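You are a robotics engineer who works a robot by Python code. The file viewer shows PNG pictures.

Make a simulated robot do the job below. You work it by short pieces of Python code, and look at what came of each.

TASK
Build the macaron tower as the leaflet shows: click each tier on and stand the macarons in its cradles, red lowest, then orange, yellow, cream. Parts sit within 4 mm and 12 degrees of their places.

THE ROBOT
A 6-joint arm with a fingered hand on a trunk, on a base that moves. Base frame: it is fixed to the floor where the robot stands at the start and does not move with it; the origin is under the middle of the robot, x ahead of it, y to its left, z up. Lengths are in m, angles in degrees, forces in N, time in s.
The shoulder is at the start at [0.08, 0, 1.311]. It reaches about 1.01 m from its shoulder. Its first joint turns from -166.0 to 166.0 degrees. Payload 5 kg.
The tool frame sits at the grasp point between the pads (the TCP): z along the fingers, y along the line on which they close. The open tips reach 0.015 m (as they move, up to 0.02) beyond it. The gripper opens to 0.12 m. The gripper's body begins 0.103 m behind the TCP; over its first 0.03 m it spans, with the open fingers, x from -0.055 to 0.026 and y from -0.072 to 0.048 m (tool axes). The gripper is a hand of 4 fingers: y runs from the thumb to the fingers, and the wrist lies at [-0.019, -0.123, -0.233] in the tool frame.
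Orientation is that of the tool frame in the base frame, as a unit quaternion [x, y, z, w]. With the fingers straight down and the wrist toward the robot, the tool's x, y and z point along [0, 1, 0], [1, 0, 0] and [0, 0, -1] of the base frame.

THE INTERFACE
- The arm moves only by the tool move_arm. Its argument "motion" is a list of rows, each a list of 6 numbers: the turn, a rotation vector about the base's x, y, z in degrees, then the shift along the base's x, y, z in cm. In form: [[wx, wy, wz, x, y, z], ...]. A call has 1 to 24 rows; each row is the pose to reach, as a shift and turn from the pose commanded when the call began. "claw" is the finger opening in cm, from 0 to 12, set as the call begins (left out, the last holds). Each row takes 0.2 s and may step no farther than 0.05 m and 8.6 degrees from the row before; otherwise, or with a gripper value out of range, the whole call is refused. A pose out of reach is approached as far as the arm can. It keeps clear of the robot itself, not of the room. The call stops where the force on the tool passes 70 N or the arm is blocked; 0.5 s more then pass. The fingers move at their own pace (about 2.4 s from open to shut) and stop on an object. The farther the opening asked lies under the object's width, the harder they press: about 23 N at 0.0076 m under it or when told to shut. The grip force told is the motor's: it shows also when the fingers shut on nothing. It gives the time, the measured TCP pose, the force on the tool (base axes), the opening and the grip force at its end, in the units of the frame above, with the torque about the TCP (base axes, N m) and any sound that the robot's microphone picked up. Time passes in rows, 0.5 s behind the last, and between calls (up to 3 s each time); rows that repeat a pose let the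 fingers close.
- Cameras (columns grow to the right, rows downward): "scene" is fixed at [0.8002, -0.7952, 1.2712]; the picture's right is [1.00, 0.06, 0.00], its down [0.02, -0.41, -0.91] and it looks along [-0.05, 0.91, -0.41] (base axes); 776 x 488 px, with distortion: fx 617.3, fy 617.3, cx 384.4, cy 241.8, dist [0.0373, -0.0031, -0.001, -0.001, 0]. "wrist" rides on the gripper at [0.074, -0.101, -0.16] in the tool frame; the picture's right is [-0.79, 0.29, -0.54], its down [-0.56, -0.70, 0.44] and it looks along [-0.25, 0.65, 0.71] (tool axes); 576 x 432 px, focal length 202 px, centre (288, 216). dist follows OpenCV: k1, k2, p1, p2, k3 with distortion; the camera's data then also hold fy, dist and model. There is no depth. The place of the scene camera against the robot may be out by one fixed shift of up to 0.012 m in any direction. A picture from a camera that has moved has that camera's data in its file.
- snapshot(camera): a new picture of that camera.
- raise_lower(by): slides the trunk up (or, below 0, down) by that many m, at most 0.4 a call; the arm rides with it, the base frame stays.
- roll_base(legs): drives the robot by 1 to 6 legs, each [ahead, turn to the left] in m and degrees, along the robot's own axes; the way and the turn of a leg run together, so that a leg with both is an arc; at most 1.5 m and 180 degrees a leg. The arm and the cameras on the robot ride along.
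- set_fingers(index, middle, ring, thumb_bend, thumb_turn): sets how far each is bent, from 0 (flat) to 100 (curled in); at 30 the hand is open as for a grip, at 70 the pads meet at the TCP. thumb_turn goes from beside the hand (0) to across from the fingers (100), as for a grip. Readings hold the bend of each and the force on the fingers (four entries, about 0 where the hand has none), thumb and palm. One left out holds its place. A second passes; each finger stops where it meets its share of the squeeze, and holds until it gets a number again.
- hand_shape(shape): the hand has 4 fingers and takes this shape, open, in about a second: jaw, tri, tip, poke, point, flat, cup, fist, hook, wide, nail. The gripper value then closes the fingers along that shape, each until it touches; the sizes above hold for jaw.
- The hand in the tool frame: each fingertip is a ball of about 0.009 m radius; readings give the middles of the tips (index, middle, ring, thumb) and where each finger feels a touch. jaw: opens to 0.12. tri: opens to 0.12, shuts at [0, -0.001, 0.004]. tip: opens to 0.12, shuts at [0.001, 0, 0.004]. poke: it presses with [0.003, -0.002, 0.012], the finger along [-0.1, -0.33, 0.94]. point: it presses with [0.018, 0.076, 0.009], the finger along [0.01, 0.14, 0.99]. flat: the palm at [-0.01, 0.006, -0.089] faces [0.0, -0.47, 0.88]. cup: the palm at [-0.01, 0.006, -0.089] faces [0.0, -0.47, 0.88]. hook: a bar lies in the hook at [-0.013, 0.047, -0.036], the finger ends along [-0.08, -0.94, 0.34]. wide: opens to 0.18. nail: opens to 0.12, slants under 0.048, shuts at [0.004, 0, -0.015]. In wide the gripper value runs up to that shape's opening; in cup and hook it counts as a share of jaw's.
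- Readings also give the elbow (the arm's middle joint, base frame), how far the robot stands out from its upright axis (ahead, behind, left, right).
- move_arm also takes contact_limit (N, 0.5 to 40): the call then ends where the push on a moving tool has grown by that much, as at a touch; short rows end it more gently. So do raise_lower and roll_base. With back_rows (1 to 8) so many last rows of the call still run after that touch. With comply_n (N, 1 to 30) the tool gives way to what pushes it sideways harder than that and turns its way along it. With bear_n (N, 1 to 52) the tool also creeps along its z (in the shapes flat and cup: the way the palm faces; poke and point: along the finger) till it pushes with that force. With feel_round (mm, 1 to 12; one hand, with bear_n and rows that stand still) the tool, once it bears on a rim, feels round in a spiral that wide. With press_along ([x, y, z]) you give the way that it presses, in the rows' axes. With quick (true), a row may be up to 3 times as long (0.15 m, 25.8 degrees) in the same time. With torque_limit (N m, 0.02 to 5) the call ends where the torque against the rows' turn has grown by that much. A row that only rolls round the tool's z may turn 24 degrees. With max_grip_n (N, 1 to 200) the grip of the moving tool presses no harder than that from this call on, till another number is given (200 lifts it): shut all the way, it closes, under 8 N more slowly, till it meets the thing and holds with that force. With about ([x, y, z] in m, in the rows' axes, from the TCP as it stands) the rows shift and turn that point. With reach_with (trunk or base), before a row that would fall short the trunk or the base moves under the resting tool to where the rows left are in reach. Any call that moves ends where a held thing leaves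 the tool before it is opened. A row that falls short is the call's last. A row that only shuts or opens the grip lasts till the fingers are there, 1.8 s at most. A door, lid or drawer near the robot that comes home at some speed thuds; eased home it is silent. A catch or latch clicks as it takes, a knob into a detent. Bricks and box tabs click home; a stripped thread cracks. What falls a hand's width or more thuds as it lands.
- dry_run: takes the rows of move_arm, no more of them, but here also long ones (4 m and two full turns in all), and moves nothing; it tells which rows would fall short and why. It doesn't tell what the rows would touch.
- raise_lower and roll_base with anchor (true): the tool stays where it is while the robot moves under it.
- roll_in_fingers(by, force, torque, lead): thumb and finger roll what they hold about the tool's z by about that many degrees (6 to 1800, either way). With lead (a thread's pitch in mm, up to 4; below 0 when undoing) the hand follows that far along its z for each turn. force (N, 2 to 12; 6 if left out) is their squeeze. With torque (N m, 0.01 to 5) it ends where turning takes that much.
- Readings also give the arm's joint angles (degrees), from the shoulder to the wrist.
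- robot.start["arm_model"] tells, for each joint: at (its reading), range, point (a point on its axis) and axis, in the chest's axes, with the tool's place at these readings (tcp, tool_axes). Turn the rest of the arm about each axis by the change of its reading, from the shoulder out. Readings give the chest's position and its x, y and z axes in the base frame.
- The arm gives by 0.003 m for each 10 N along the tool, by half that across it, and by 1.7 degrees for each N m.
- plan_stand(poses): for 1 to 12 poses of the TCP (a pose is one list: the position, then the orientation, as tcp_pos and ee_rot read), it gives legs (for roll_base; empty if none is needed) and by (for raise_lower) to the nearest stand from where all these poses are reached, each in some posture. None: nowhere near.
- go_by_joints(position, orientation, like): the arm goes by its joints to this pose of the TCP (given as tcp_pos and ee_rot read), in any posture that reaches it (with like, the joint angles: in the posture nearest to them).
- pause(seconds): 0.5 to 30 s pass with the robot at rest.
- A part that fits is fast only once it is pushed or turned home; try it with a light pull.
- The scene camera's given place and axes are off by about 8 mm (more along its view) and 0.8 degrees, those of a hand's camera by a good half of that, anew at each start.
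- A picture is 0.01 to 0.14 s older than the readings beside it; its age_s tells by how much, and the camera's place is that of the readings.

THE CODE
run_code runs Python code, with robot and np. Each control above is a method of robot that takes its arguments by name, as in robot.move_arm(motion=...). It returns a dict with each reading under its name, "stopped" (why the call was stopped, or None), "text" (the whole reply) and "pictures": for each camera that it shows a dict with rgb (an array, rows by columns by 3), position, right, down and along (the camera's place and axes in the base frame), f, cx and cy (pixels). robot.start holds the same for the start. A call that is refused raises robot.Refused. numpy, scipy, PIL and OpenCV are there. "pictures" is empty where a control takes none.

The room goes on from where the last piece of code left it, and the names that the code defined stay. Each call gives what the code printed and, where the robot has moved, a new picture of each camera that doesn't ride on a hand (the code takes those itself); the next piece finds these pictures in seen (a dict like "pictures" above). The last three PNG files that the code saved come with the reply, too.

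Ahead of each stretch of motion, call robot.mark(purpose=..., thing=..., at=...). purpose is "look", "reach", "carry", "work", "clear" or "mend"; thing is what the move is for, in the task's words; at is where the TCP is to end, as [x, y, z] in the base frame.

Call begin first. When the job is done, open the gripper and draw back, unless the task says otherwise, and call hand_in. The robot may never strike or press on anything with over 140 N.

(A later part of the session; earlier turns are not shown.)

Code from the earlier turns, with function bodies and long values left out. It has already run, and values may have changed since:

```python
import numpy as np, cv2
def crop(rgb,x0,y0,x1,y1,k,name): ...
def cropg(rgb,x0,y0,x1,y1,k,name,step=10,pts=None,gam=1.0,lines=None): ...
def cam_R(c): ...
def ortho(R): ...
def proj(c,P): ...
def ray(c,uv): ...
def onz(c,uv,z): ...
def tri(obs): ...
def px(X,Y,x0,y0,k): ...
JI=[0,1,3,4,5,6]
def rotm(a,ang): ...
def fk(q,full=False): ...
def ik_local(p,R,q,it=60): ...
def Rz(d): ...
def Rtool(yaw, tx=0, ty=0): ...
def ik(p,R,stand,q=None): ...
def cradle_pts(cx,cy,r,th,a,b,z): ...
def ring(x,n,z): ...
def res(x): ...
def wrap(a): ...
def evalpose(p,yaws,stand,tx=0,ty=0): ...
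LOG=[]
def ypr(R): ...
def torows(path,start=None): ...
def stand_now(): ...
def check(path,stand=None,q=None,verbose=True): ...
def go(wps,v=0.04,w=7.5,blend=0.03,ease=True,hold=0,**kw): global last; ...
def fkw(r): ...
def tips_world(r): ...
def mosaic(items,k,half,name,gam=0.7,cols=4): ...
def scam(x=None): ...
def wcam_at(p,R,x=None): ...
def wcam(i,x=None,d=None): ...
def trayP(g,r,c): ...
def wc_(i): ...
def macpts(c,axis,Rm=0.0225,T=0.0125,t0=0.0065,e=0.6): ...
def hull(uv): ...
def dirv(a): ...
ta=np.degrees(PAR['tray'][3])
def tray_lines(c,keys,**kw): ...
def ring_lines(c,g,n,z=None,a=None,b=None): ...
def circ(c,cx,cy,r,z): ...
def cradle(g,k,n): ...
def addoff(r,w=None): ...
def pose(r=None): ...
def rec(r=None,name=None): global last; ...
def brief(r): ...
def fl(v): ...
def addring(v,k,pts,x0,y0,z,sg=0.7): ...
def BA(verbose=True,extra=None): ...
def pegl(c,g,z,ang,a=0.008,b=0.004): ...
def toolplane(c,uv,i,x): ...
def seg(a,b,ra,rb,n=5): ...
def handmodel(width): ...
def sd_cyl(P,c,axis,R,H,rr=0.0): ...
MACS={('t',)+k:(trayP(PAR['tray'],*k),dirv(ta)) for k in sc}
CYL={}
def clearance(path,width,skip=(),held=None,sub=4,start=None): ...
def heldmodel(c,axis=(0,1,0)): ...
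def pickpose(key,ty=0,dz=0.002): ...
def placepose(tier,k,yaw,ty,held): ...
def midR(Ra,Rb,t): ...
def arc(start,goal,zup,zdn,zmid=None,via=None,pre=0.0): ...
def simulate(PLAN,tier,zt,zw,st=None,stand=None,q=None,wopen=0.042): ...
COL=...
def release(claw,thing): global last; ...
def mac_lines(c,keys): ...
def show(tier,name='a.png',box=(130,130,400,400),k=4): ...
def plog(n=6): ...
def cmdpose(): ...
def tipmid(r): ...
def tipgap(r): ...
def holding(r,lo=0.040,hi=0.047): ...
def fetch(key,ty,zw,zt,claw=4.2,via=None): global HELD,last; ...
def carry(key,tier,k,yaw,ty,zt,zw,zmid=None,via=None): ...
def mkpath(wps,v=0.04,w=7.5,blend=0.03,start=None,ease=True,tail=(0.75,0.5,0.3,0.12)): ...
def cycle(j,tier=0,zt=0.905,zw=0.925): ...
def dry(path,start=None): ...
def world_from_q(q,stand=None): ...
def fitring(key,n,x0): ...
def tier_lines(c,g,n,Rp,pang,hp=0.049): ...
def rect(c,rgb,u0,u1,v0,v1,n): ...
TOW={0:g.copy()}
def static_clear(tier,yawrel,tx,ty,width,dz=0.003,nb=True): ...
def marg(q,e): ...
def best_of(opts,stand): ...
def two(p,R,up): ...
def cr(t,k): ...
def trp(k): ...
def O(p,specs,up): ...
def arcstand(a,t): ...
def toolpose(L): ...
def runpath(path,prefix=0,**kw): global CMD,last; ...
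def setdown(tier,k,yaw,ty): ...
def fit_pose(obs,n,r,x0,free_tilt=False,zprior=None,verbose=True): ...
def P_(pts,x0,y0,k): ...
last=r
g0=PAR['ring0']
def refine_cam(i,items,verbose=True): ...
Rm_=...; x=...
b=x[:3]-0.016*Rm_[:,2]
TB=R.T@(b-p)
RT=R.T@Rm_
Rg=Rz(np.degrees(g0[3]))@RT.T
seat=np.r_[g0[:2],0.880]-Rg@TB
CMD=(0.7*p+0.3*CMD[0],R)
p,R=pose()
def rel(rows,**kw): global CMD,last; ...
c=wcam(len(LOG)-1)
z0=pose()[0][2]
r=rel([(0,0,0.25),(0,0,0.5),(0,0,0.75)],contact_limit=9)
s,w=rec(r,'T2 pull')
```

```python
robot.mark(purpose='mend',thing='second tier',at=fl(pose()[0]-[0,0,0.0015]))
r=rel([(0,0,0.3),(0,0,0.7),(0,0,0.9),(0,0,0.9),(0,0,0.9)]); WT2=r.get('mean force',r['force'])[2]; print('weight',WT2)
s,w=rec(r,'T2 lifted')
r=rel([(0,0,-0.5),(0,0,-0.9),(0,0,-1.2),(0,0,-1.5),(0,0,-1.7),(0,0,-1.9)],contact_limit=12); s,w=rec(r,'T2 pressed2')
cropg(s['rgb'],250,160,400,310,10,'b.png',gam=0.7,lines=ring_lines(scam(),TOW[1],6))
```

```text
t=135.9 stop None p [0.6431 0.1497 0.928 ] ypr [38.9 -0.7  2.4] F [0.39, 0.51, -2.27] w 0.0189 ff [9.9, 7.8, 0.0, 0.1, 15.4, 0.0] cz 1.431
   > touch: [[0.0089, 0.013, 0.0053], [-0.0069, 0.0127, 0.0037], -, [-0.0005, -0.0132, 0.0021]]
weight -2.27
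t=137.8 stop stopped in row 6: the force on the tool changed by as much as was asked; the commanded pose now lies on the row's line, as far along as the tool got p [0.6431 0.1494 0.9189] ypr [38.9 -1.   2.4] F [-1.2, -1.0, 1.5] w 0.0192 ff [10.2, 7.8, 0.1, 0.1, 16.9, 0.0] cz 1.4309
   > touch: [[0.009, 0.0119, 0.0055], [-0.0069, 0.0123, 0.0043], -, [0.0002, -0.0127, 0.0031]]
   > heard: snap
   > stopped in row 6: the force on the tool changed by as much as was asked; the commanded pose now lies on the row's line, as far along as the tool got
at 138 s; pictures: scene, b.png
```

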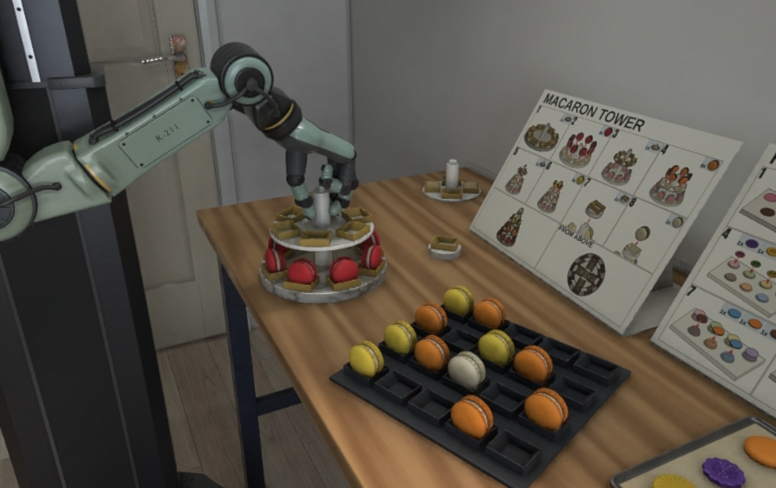

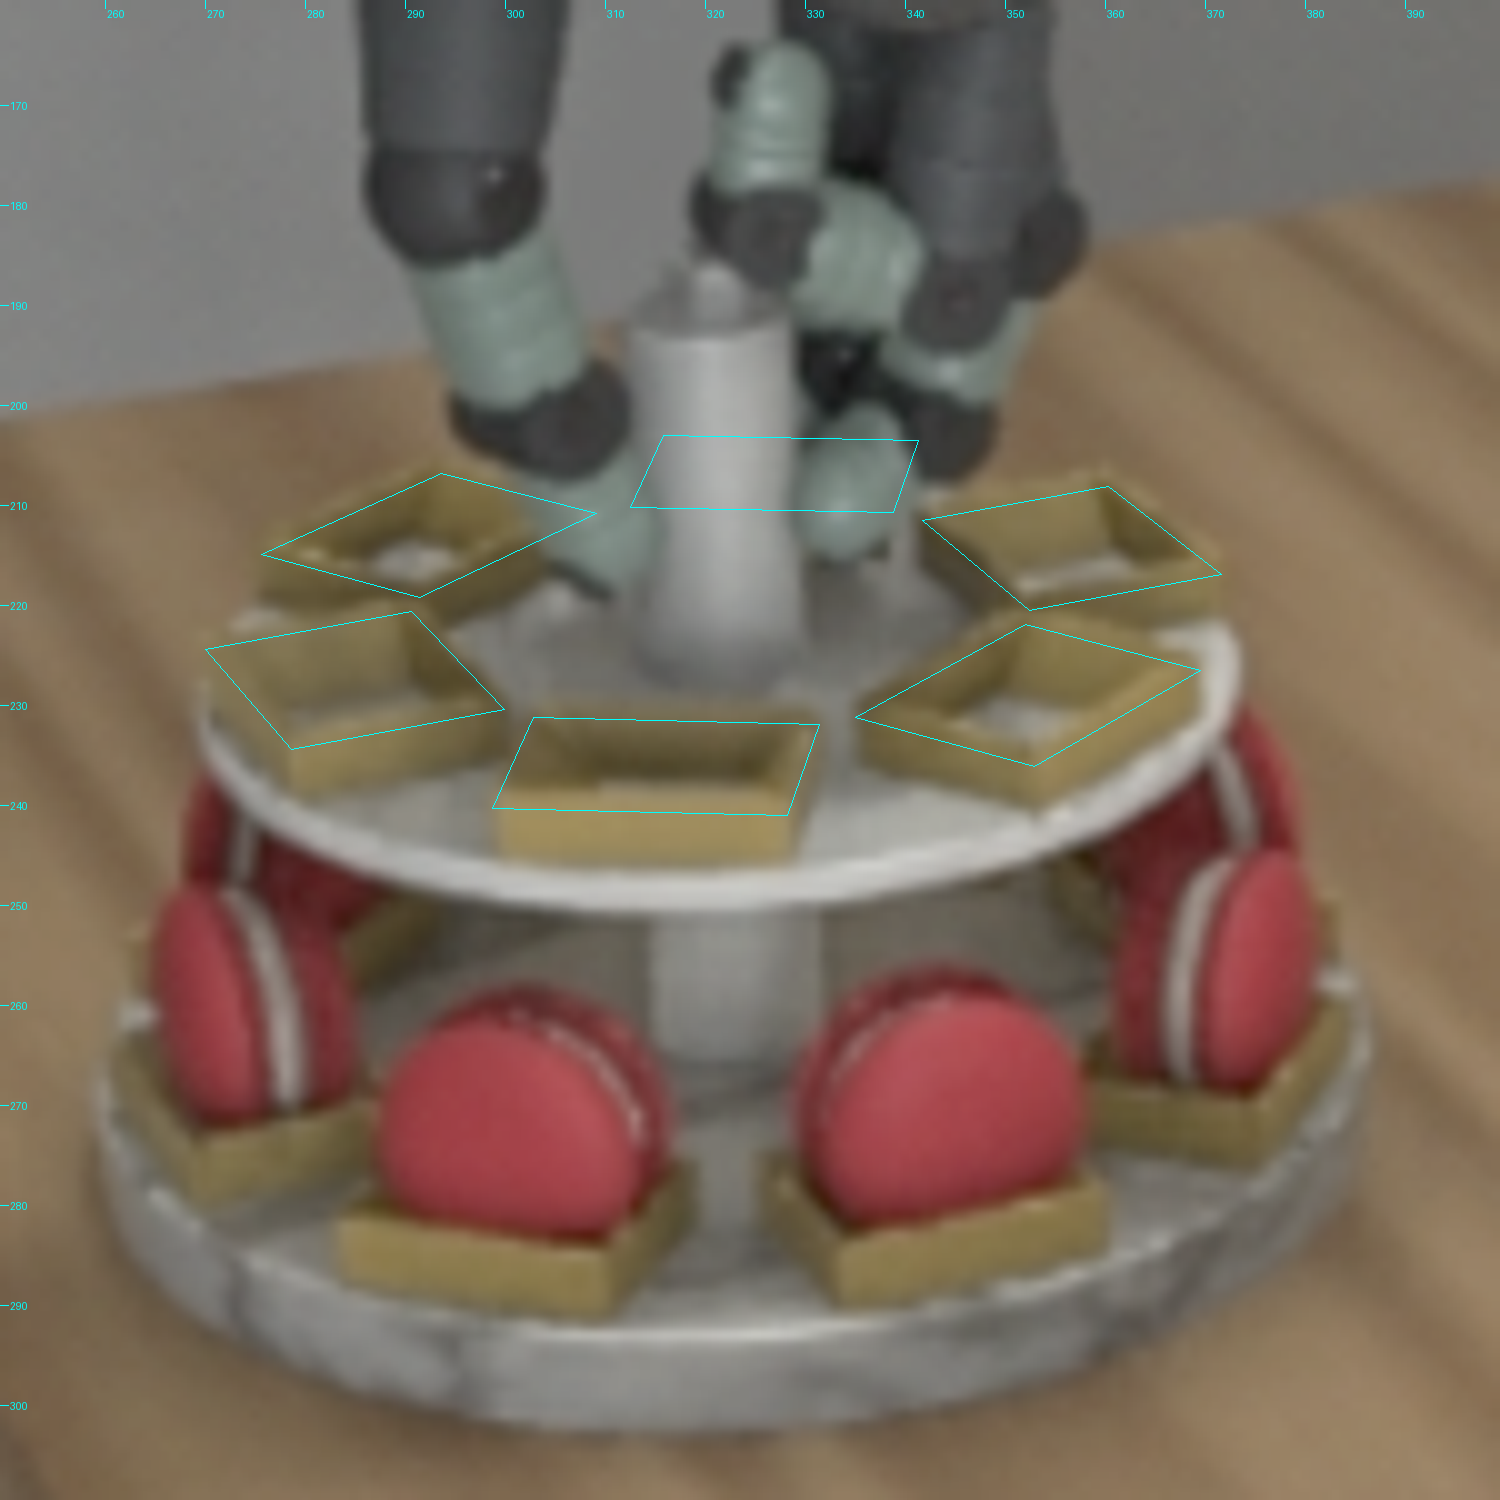

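```python
robot.mark(purpose='work',thing='second tier',at=fl(pose()[0]))
z0=pose()[0][2]
r=rel([(0,0,0.07),(0,0,0.14),(0,0,0.2),(0,0,0.2),(0,0,0.2)]); print('rise mm',(pose()[0][2]-z0)*1e3, r['force'])
```

```text
t=138.8 stop None p [0.6433 0.149  0.9189] ypr [38.8 -0.5  2.7] F [-0.38, 2.08, -1.35] w 0.0186 ff [10.7, 7.7, 0.0, 0.1, 15.4, 0.1] cz 1.431
   > touch: [[0.0076, 0.0117, 0.0057], [-0.0064, 0.0119, 0.0038], -, [-0.0003, -0.0127, 0.003]]
rise mm 0.0793870439822486 [-0.4, 2.0, -2.4]
at 139 s; pictures: scene
```

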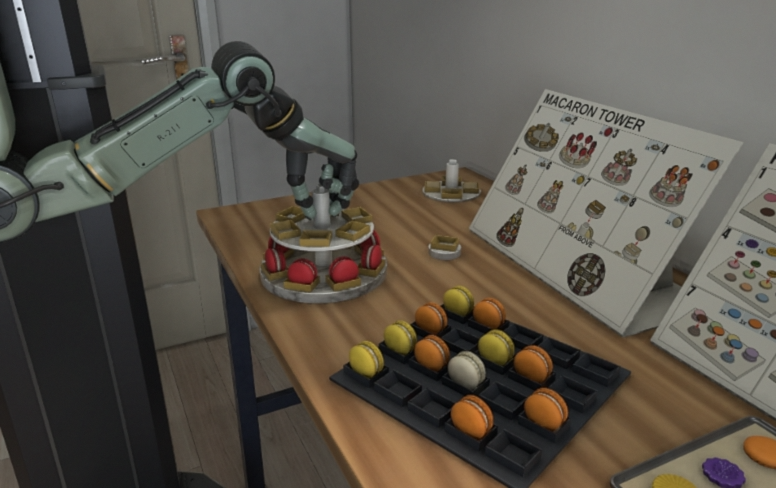

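```python
r=rel([(0,0,0.06),(0,0,0.11),(0,0,0.11),(0,0,0.11),(0,0,0.11)]); print('rise mm',(pose()[0][2]-z0)*1e3, r['force'])
```

```text
t=140.0 stop None p [0.6435 0.1492 0.9196] ypr [38.8 -0.5  2.7] F [-0.35, 0.4, -4.85] w 0.0186 ff [9.9, 7.6, 0.1, 0.0, 15.4, 0.1] cz 1.431
   > touch: [[0.0089, 0.0115, 0.0047], [-0.0067, 0.0118, 0.0038], -, [-0.0001, -0.0131, 0.0024]]
rise mm 0.7355875012781121 [0.0, 0.3, -5.9]
at 140 s; pictures: scene
```

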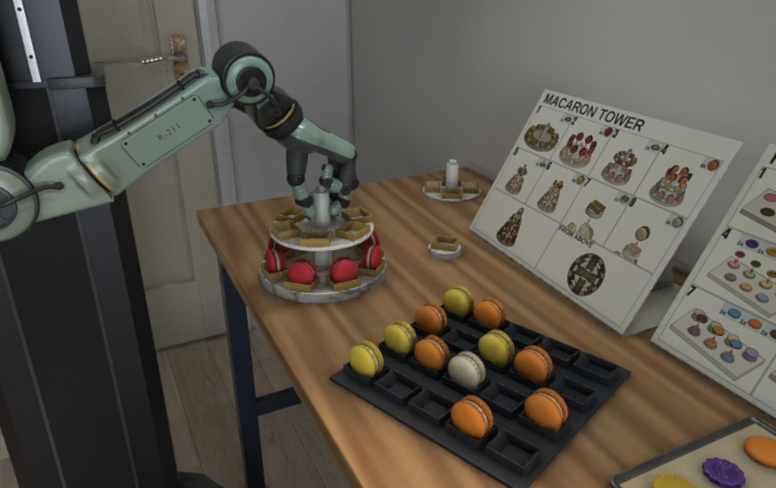

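```python
robot.mark(purpose='clear',thing='second tier',at=fl(pose()[0]))
r=rel([(0,0,-0.15),(0,0,-0.15)],claw=5.0); s,w=rec(r,'T2 released')
cropg(w['rgb'],150,180,360,400,7,'a.png',gam=0.6)
TOW[1][6]=0.8987; TOW[2][6]=0.967; TOW[3][6]=1.043
for k in ('T2','T2p','post0','peg0'): CYL.pop(k,None)
CYL['pl1']=(g0[0],g0[1],0.882,TOW[1][6],0.086); CYL['post1']=(g0[0],g0[1],0.8,0.9505,0.0137); CYL['peg1']=(g0[0],g0[1],0.8,0.9575,0.007)
st=stand_now()
for z in (1.43,1.48,1.51):
    S4=(st[0],st[1],st[2],z); print('trunk',z)
    for k,specs in {0:[(29.7,0,-25),(29.7,0,25)],1:[(89.7,0,-25)],2:[(149.7,0,-30),(149.7,0,-40),(59.7,0,-5)],3:[(29.7,0,-25)],4:[(89.7,0,-25)],5:[(-30.3,0,25),(59.7,0,0)]}.items():
        out=[]
        for sp in specs:
            qq=[ik(p_,R_,S4) for p_,R_ in two(cr(1,k),Rtool(*sp),0.075)]
            out.append((sp,[round(float(marg(q,e)),1) for q,e,_ in qq],np.round(qq[1][0][JI]).astype(int).tolist()))
        print('  ',k,out)
    print('   tray',[(k,[best_of(O(trp(k),[(ta,0,ty)],.06),S4)[0] for ty in (0,-10,-25)]) for k in COL if COL[k]=='orange'])
```

```text
t=140.9 stop None p [0.6434 0.1497 0.9188] ypr [38.8 -0.6  2.7] F [0.4, 0.3, 0.9] w 0.0238 ff [0.1, 0.1, 0.0, 0.1, 0.1, 0.0] cz 1.4311
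trunk 1.43
   0 [((29.7, 0, -25), [32.0, 20.9], [-111, 7, 121, -30, -94, -3]), ((29.7, 0, 25), [35.1, 24.5], [-80, 5, 121, 28, -90, 4])]
   1 [((89.7, 0, -25), [25.6, 17.0], [-97, 0, 130, 19, -90, -59])]
   2 [((149.7, 0, -30), [3.3, -9.6], [-82, 6, 122, 55, -115, -109]), ((149.7, 0, -40), [8.9, 1.8], [-79, 1, 123, 59, -113, -118]), ((59.7, 0, -5), [18.6, 9.9], [-98, -4, 137, 11, -97, -22])]
   3 [((29.7, 0, -25), [17.5, 8.1], [-119, -9, 139, -35, -99, 1])]
   4 [((89.7, 0, -25), [19.3, 10.1], [-74, -7, 137, 32, -97, -74])]
   5 [((-30.3, 0, 25), [23.8, 14.4], [-98, -6, 133, -23, -89, 65]), ((59.7, 0, 0), [24.8, 13.1], [-77, 7, 124, 26, -102, -34])]
   tray [((0, 3), [22.6, 27.6, 31.3]), ((1, 1), [22.1, 27.8, 20.1]), ((1, 4), [18.4, 36.7, 42.5]), ((2, 0), [26.2, 25.6, 18.8]), ((2, 3), [33.8, 37.8, 38.6]), ((3, 1), [32.9, 37.7, 30.7])]
trunk 1.48
   0 [((29.7, 0, -25), [38.5, 28.4], [-111, 4, 116, -30, -87, 1]), ((29.7, 0, 25), [37.3, 32.0], [-80, 2, 115, 28, -83, 0])]
   1 [((89.7, 0, -25), [30.7, 22.5], [-97, -4, 124, 19, -81, -62])]
   2 [((149.7, 0, -30), [8.8, 0.6], [-83, 2, 116, 52, -114, -117]), ((149.7, 0, -40), [13.9, 6.5], [-79, -2, 117, 56, -109, -126]), ((59.7, 0, -5), [25.4, 15.5], [-98, -8, 132, 11, -87, -24])]
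   3 [((29.7, 0, -25), [21.7, 14.1], [-119, -13, 133, -34, -91, 7])]
   4 [((89.7, 0, -25), [23.8, 16.0], [-74, -11, 131, 32, -89, -79])]
   5 [((-30.3, 0, 25), [26.0, 20.4], [-98, -9, 127, -24, -80, 69]), ((59.7, 0, 0), [32.4, 20.9], [-77, 3, 119, 26, -94, -38])]
   tray [((0, 3), [29.3, 34.2, 31.4]), ((1, 1), [28.8, 27.7, 20.0]), ((1, 4), [-4.4, 24.0, 42.4]), ((2, 0), [30.5, 25.4, 18.7]), ((2, 3), [16.4, 36.8, 38.6]), ((3, 1), [39.9, 37.7, 30.8])]
trunk 1.51
   0 [((29.7, 0, -25), [37.9, 32.8], [-111, 2, 112, -30, -82, 4]), ((29.7, 0, 25), [36.9, 35.8], [-80, 1, 111, 29, -78, -2])]
   1 [((89.7, 0, -25), [30.1, 26.3], [-97, -6, 121, 19, -76, -63])]
   2 [((149.7, 0, -30), [12.2, 3.8], [-83, 1, 112, 50, -111, -121]), ((149.7, 0, -40), [16.9, 9.4], [-79, -3, 114, 55, -106, -131]), ((59.7, 0, -5), [24.9, 19.2], [-98, -10, 128, 11, -82, -25])]
   3 [((29.7, 0, -25), [21.1, 18.1], [-119, -15, 129, -34, -86, 10])]
   4 [((89.7, 0, -25), [23.2, 19.9], [-74, -13, 127, 32, -84, -82])]
   5 [((-30.3, 0, 25), [25.7, 24.4], [-98, -11, 123, -24, -75, 71]), ((59.7, 0, 0), [36.9, 25.5], [-77, 2, 115, 26, -89, -40])]
   tray [((0, 3), [28.3, 38.4, 31.3]), ((1, 1), [32.9, 27.7, 19.9]), ((1, 4), [-9.5, -99, 35.5]), ((2, 0), [30.4, 25.4, 18.6]), ((2, 3), [-2.8, 26.8, 38.8]), ((3, 1), [38.0, 37.8, 30.7])]
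at 141 s; pictures: scene, a.png
```

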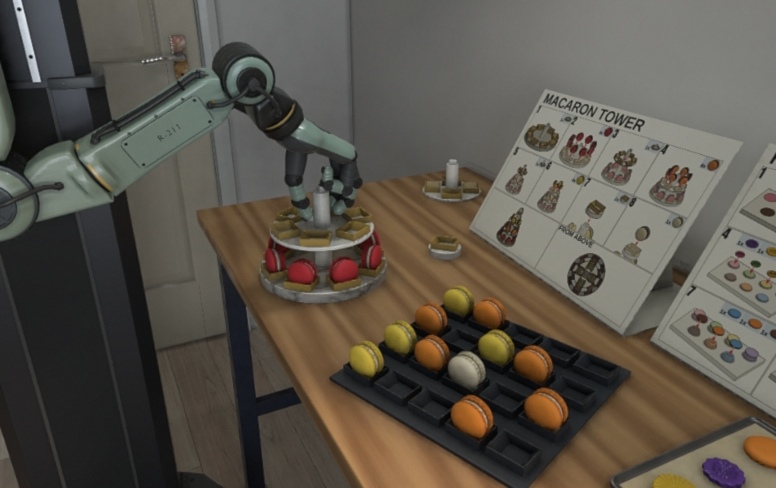

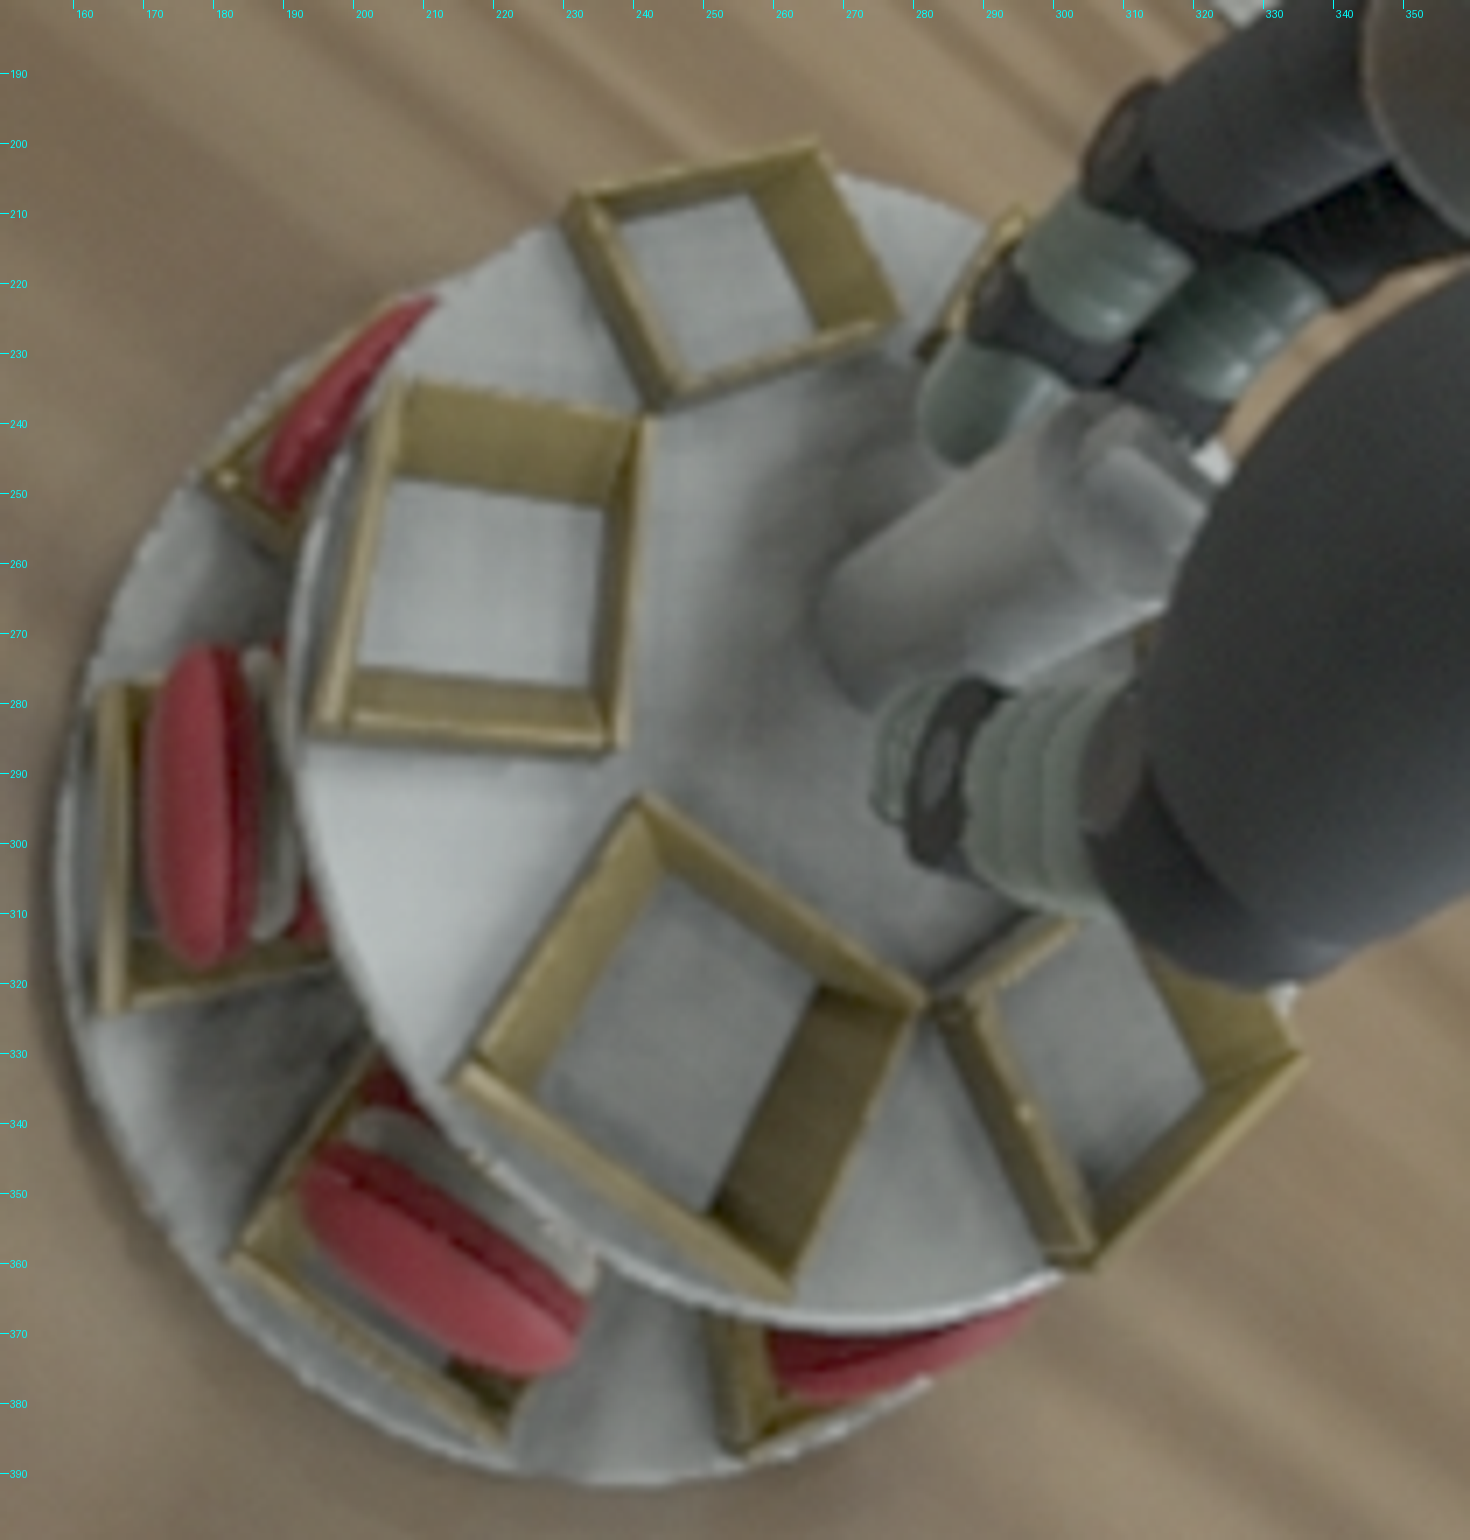

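```python
i=len(LOG)-1
d=refine_cam(i,[(ring(g0,8,g0[6]),P_([(208,470),(105,683),(100,1015),(232,1255),(508,1445),(748,1458)],150,180,7))])
uw=P_([(575,188),(815,135),(905,320),(675,397),(395,378),(655,415),(625,745),(318,728),(645,790),(928,998),(795,1298),(448,1080),(965,1000),(1308,1055),(1100,1262),(1022,203)],150,180,7)
x,Rm_=fit_pose([(wcam(i,d=d),uw)],6,0.0634,[g0[0],g0[1],0.8987,g0[3]],free_tilt=True)
robot.mark(purpose='clear',thing='second tier',at=fl(pose()[0]+[0,0,0.07]))
r=robot.raise_lower(by=0.07); last=r; CMD=None; brief(r); s,w=rec(r,'raised'); plog(2)
c=wcam(len(LOG)-1)
cropg(w['rgb'],150,190,340,400,7,'a.png',gam=0.6)
cropg(s['rgb'],250,160,400,310,10,'b.png',gam=0.7)
```

```text
tool corr [ 0.018  -1.1274  0.1267] [-0.0168  0.0026 -0.0025] rms 0.710495356806665
fit [0.6438 0.1501 0.8986] yaw 30.75 tilt [-0.0628 -0.6577] sd [0.2967 0.1733 0.5284] [0.1859 0.41   0.5751] rms 1.13
t=142.6 stop None p [0.6439 0.1482 0.9879] ypr [38.8 -0.5  2.7] F [0.0, 0.7, -0.1] w 0.0502 ff [0.0, 0.1, 0.0, 0.0, 0.0, 0.0] cz 1.4983
49 T2 released est [0.6434 0.1498 0.9188] fk [0.6427 0.1496 0.9196] | cam-fk [ 1.1  1.3 -1.7] tcp-fk [ 0.7  0.1 -0.9] [38.95 -0.48  2.8 ] [38.9  -0.63  2.73] [-89.8, -7.5, 0.0, 125.9, 10.2, -82.0, -10.3]
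50 raised     est [0.6439 0.1483 0.9879] fk [0.6433 0.1481 0.9887] | cam-fk [1.3 1.9 0.1] tcp-fk [ 0.   1.9 -0.8] [38.84 -0.52  2.75] [38.87 -0.52  2.71] [-89.7, -7.4, 0.0, 126.2, 10.2, -82.5, -10.3]
at 143 s; pictures: scene, a.png, b.png
```

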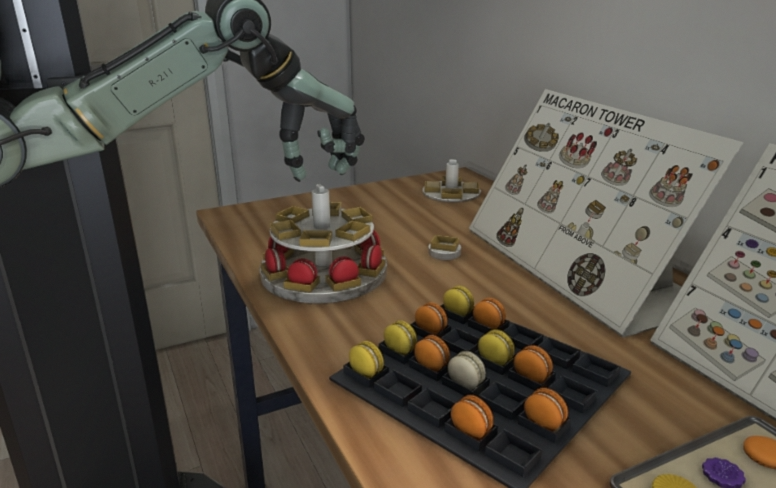

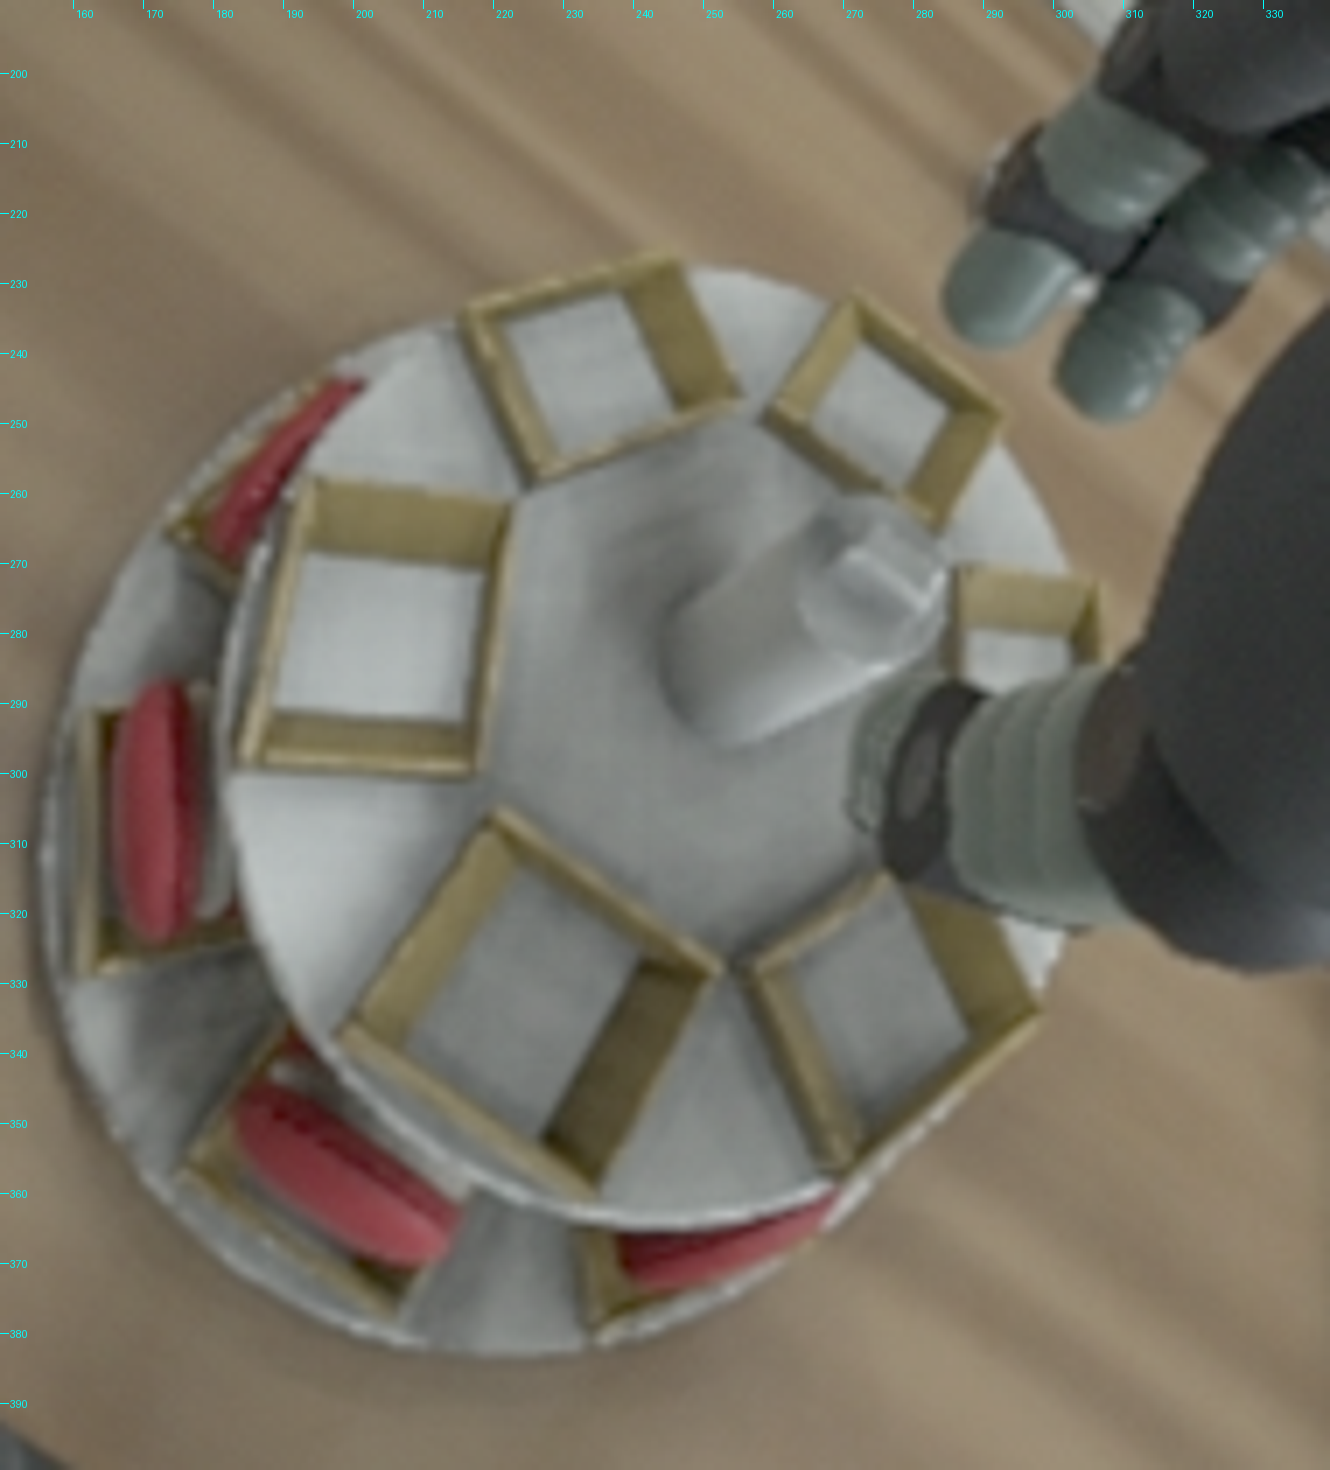

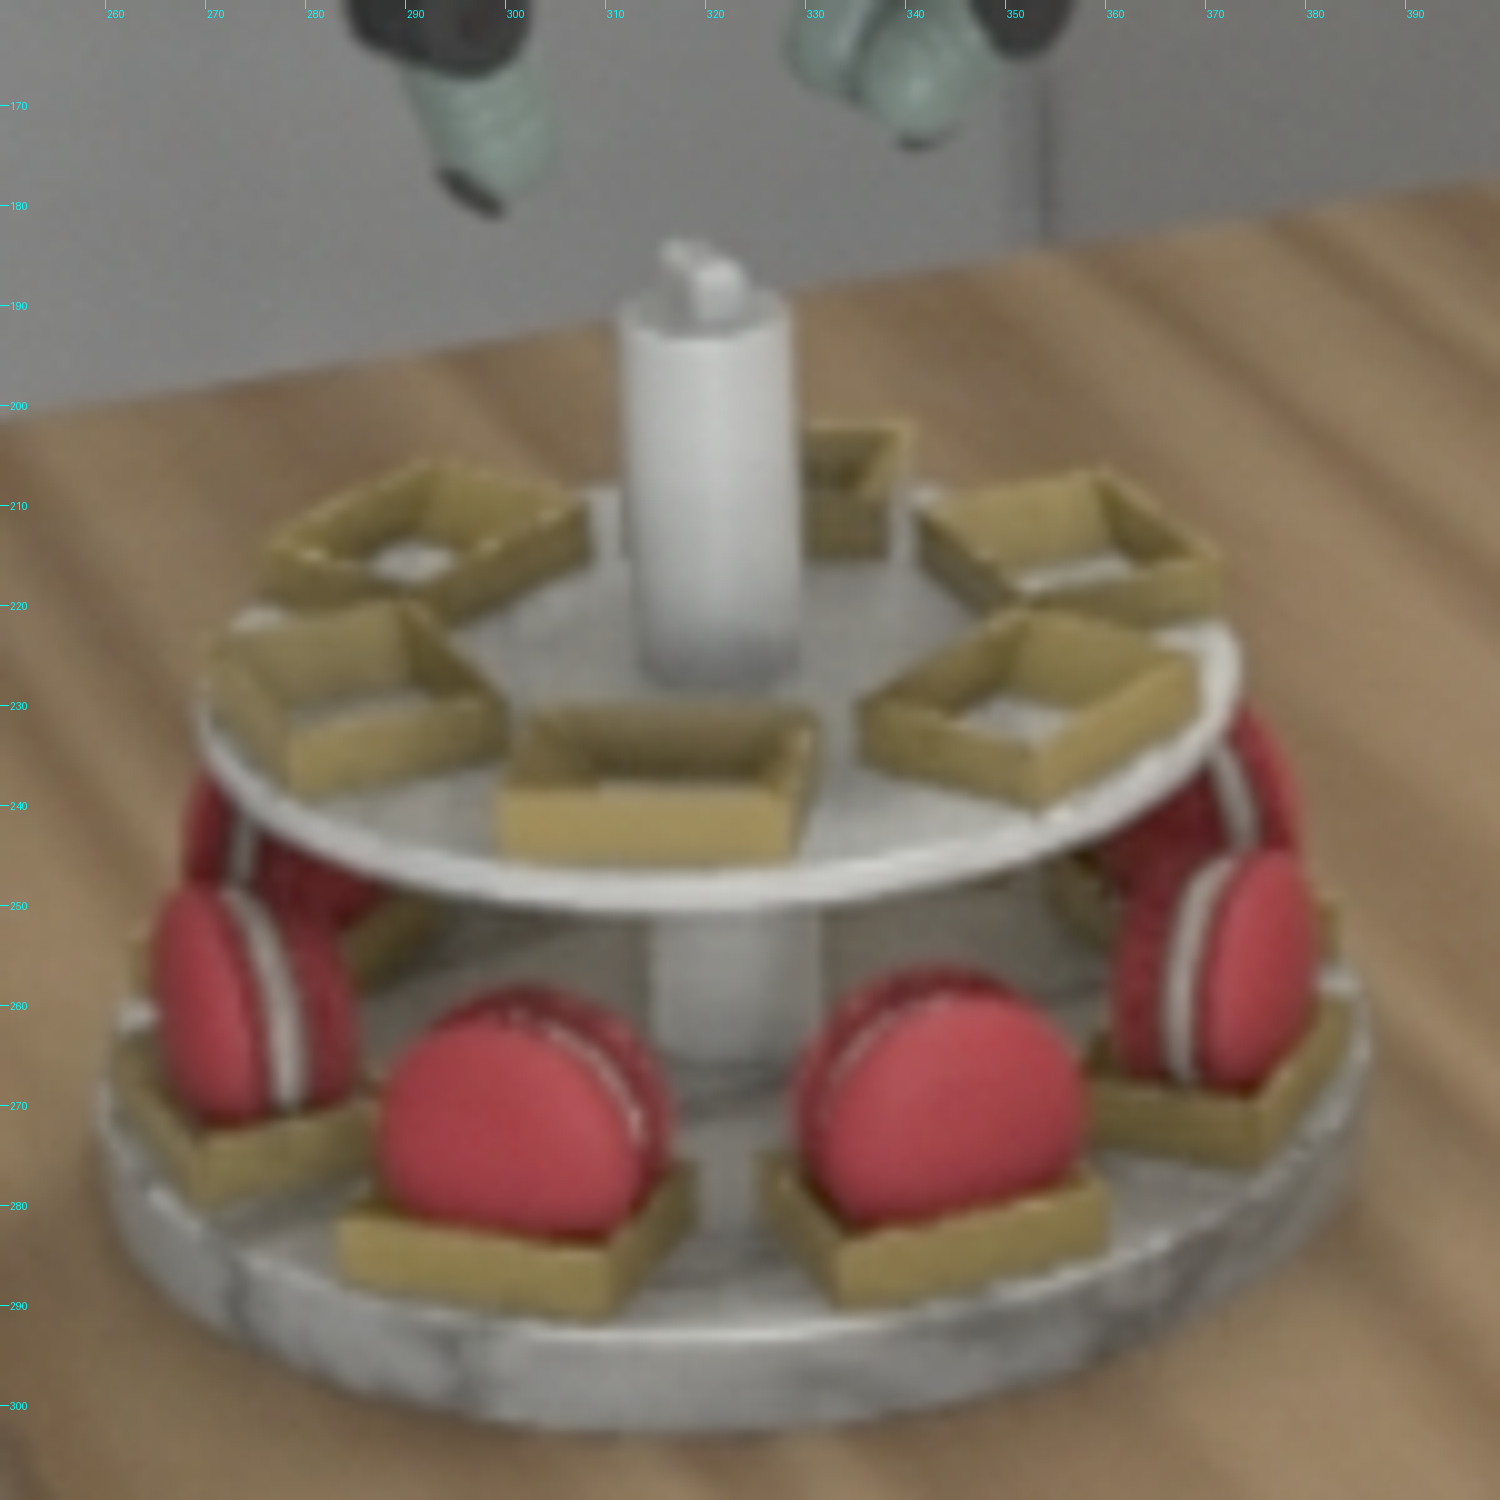

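```python
i=len(LOG)-1
d=refine_cam(i,[(ring(g0,8,g0[6]),P_([(167,530),(85,710),(78,982),(178,1175),(398,1325),(600,1345)],150,190,7))])
uw=P_([(465,307),(677,250),(745,400),(538,478),(310,475),(520,500),(480,775),(238,762),(497,805),(725,968),(595,1205),(335,1032),(752,968),(1045,1010),(845,1168),(855,287),(1005,415),(772,405),(962,562),(1100,580)],150,190,7)
us=P_([(497,790),(793,795),(820,712),(535,705),(205,635),(412,598),(508,697),(295,735),(858,703),(1022,608),(1200,655),(1035,750),(262,542),(432,458),(590,497),(918,502),(1105,465),(1222,555),(913,422)],250,160,10)
x,Rm_=fit_pose([(wcam(i,d=d),uw),(scam(),us)],6,0.0634,[g0[0],g0[1],0.8987,g0[3]],free_tilt=True)
x,Rm_=fit_pose([(wcam(i,d=d),uw),(scam(),us)],6,0.0634,[g0[0],g0[1],0.8987,g0[3]])
TOW[1][[0,1,6,3]]=x[:4]
def simulate(PLAN,tier,zt,zw,st=None,wopen=0.038,dz=0.004):
    save=dict(MACS); st=st or pose(); q=last['joint angles']; hist=[]
    try:
        for key,ty,k,yaw,ty2,o in PLAN:
            pk=pickpose(key,ty,dz); path=mkpath(arc(st,pk,o.get('zback',zw),zt-0.01,via=o.get('vback')),start=st,blend=0.03)
            m=check(path,None,q,False); q=m[3]; dd=dry([st]+path[:23]).get('would fall short')
            print(key,'reach rows',len(path),'marg %.1f err %.4f ez %.2f'%(m[0],m[2],m[1]),clearance(path,wopen,start=st,skip=['pl%d'%tier]),dd and dd[:110])
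            held=pk[1].T@(MACS.pop(('t',)+key)[0]-pk[0]); g,R,cen,a=placepose(tier,k,yaw,ty2,held)
            path=mkpath(arc(pk,(g,R),zt,o.get('zw',zw),zmid=o.get('zmid'),via=o.get('via')),start=pk,blend=0.03)
            m=check(path,None,q,False); q=m[3]; dd=dry([pk]+path[:23]).get('would fall short')
            print('   ->',k,'rows',len(path),'marg %.1f err %.4f ez %.2f'%(m[0],m[2],m[1]),clearance(path,0.0245,start=pk,held=heldmodel(held),skip=['pl%d'%tier]),clearance(path[:-5],0.0245,start=pk,held=heldmodel(held))[0],dd and dd[:110])
            MACS[('c',tier,k)]=(cen,dirv(a)); st=(g,R)
    finally:
        MACS.clear(); MACS.update(save)
PLAN=[((1,1),-10,2,150,-35,dict(zmid=0.99)),((2,0),-10,1,90,-28,dict(zmid=0.98)),((2,3),-22,3,30,-24,dict(zmid=0.99)),((3,1),-12,0,30,-28,{}),((1,4),-24,4,90,-28,{}),((0,3),-10,5,-30,25,{})]
simulate(PLAN,1,0.91,0.99)
```

```text
tool corr [-0.0519  0.3158  0.0373] [0.0139 0.003  0.0098] rms 0.5261730194550585
fit [0.6435 0.1505 0.8984] yaw 30.41 tilt [0.1129 0.0181] sd [0.1505 0.1806 0.2391] [0.1348 0.2597 0.2483] rms 0.73
fit [0.6435 0.1505 0.8984] yaw 30.40 tilt [0.0001 0.    ] sd [0.1497 0.1797 0.2343] [0.128  0.0057 0.0057] rms 0.73
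(1, 1) reach rows 13 marg 21.7 err 0.0000 ez 1.09 [(('t', 1, 1), 5.2), ('peg1', 23.6), (('t', 2, 0), 25.7)] None
   -> 2 rows 20 marg 5.1 err 0.0000 ez 1.09 [('peg1', 7.4), ('post1', 9.3), (('t', 1, 0), 9.4)] ('peg1', 7.4) None
(2, 0) reach rows 20 marg 6.2 err 0.0000 ez 1.09 [('peg1', -3.6), ('post1', 0.9), (('c', 1, 2), 5.2)] None
   -> 1 rows 15 marg 24.3 err 0.0000 ez 1.09 [('post1', 8.2), (('t', 3, 0), 12.9), (('t', 1, 0), 13.1)] (('t', 3, 0), 12.9) None
(2, 3) reach rows 18 marg 25.2 err 0.0001 ez 1.09 [('post1', 4.8), (('t', 2, 3), 5.2), (('c', 1, 1), 5.2)] None
   -> 3 rows 18 marg 16.1 err 0.0000 ez 1.09 [('post1', 4.4), (('t', 2, 2), 9.9), ('peg1', 10.7)] (('t', 2, 2), 9.9) None
(3, 1) reach rows 15 marg 17.9 err 0.0001 ez 1.09 [(('c', 1, 3), 5.2), (('t', 3, 1), 5.2), ('post1', 5.8)] None
   -> 0 rows 14 marg 33.0 err 0.0000 ez 1.09 [('post1', 7.9), (('t', 3, 0), 9.5), ('peg1', 14.6)] (('t', 3, 0), 9.5) None
(1, 4) reach rows 18 marg 32.7 err 0.0000 ez 1.09 [('post1', 4.5), (('t', 1, 4), 5.2), (('c', 1, 0), 5.2)] None
   -> 4 rows 18 marg 19.5 err 0.0001 ez 1.09 [('post1', 4.4), ('peg1', 10.8), (('c', 1, 3), 12.2)] (('t', 0, 3), 28.5) None
(0, 3) reach rows 16 marg 19.7 err 0.0001 ez 1.09 [(('c', 1, 4), 5.2), (('t', 0, 3), 5.2), ('post1', 5.8)] None
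   -> 5 rows 18 marg 22.8 err 0.0001 ez 1.09 [('post1', 6.7), (('c', 1, 4), 11.2), ('peg1', 13.4)] (('t', 1, 2), 29.8) None
at 143 s; pictures: scene
```

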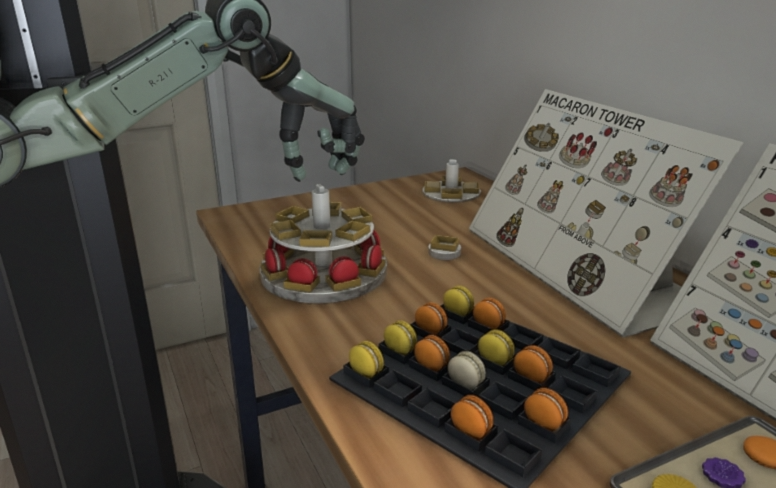

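```python
V=[0.70,0.07,0.995]
PLAN=[((1,1),-10,1,90,-30,dict(zmid=0.98)),((2,3),-22,3,30,-26,dict(zmid=0.99,vback=[0.73,0.12,0.985])),((3,1),-12,0,30,-30,dict(vback=V)),((1,4),-24,4,90,-30,{}),((0,3),-10,5,-30,27,{}),((2,0),-10,2,150,-35,dict(via=[0.70,0.09,1.0],zw=0.997))]
pk=pickpose((1,1),-10,0.004); hov=(pk[0]+[0,0,0.10],pk[1])
simulate(PLAN,1,0.91,0.99,st=hov)
robot.mark(purpose='reach',thing='orange macaron',at=fl(pk[0]))
p,R=pose(); path=mkpath([(np.r_[(p[:2]+pk[0][:2])/2,0.995],midR(R,pk[1],0.5)),hov],blend=0.08,tail=(0.7,0.3)); print(clearance(path,0.05))
r=runpath(path)
r=robot.hand_shape(shape='tip'); last=r; brief(r); s,w=rec(r,'tip again')
c=wcam(len(LOG)-1)
cropg(w['rgb'],150,130,380,380,5,'a.png',gam=0.7,step=20,lines=mac_lines(c,[k for k in MACS if k[0]=='t']))
```

```text
(1, 1) reach rows 8 marg 28.2 err 0.0001 ez 1.11 [(('t', 1, 1), 5.2), (('t', 2, 0), 25.7), (('t', 1, 0), 27.9)] None
   -> 1 rows 16 marg 23.2 err 0.0000 ez 1.09 [('peg1', 8.7), ('post1', 8.7), (('t', 1, 0), 9.4)] ('peg1', 8.7) None
(2, 3) reach rows 18 marg 24.0 err 0.0001 ez 1.09 [('post1', 5.2), (('t', 2, 3), 5.2), (('c', 1, 1), 5.2)] None
   -> 3 rows 18 marg 16.7 err 0.0000 ez 1.09 [('post1', 4.7), (('t', 2, 2), 9.9), ('peg1', 11.0)] (('t', 2, 2), 9.9) None
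(3, 1) reach rows 16 marg 16.5 err 0.0001 ez 1.09 [(('t', 3, 1), 5.2), (('c', 1, 3), 5.2), ('post1', 6.1)] None
   -> 0 rows 14 marg 32.8 err 0.0000 ez 1.09 [('post1', 8.5), (('t', 3, 0), 9.5), ('peg1', 15.2)] (('t', 3, 0), 9.5) None
(1, 4) reach rows 18 marg 33.1 err 0.0000 ez 1.09 [('post1', 4.9), (('t', 1, 4), 5.2), (('c', 1, 0), 5.2)] None
   -> 4 rows 18 marg 19.0 err 0.0001 ez 1.09 [('post1', 4.8), (('c', 1, 3), 10.8), ('peg1', 11.2)] (('t', 0, 3), 28.5) None
(0, 3) reach rows 16 marg 19.2 err 0.0001 ez 1.09 [(('c', 1, 4), 5.2), (('t', 0, 3), 5.2), ('post1', 6.0)] None
   -> 5 rows 18 marg 22.6 err 0.0001 ez 1.09 [('post1', 7.3), (('c', 1, 4), 9.5), ('peg1', 14.0)] (('t', 1, 2), 29.9) None
(2, 0) reach rows 18 marg 23.5 err 0.0000 ez 1.09 [('post1', 3.9), (('t', 2, 0), 5.2), (('c', 1, 5), 5.2)] None
   -> 2 rows 21 marg 5.4 err 0.0000 ez 1.09 [('post1', 9.3), ('peg1', 10.7), (('c', 1, 3), 12.5)] ('peg1', 10.7) None
[('peg1', 28.4), ('post1', 29.8), ('pl1', 75.6)]
t=145.0 stop None p [ 0.8212 -0.1238  0.9357] ypr [ 51.4   0.1 -10.2] F [0.8, 0.4, -0.1] w 0.0502 ff [0.0, 0.0, 0.1, 0.0, 0.0, 0.0] cz 1.4984
t=145.9 stop None p [ 0.8218 -0.1234  0.9356] ypr [ 51.3   0.2 -10.2] F [0.2, 0.5, 0.4] w 0.1135 ff [0.1, 0.0, 0.0, 0.1, 0.0, 0.0] cz 1.4984
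at 146 s; pictures: scene, a.png
```

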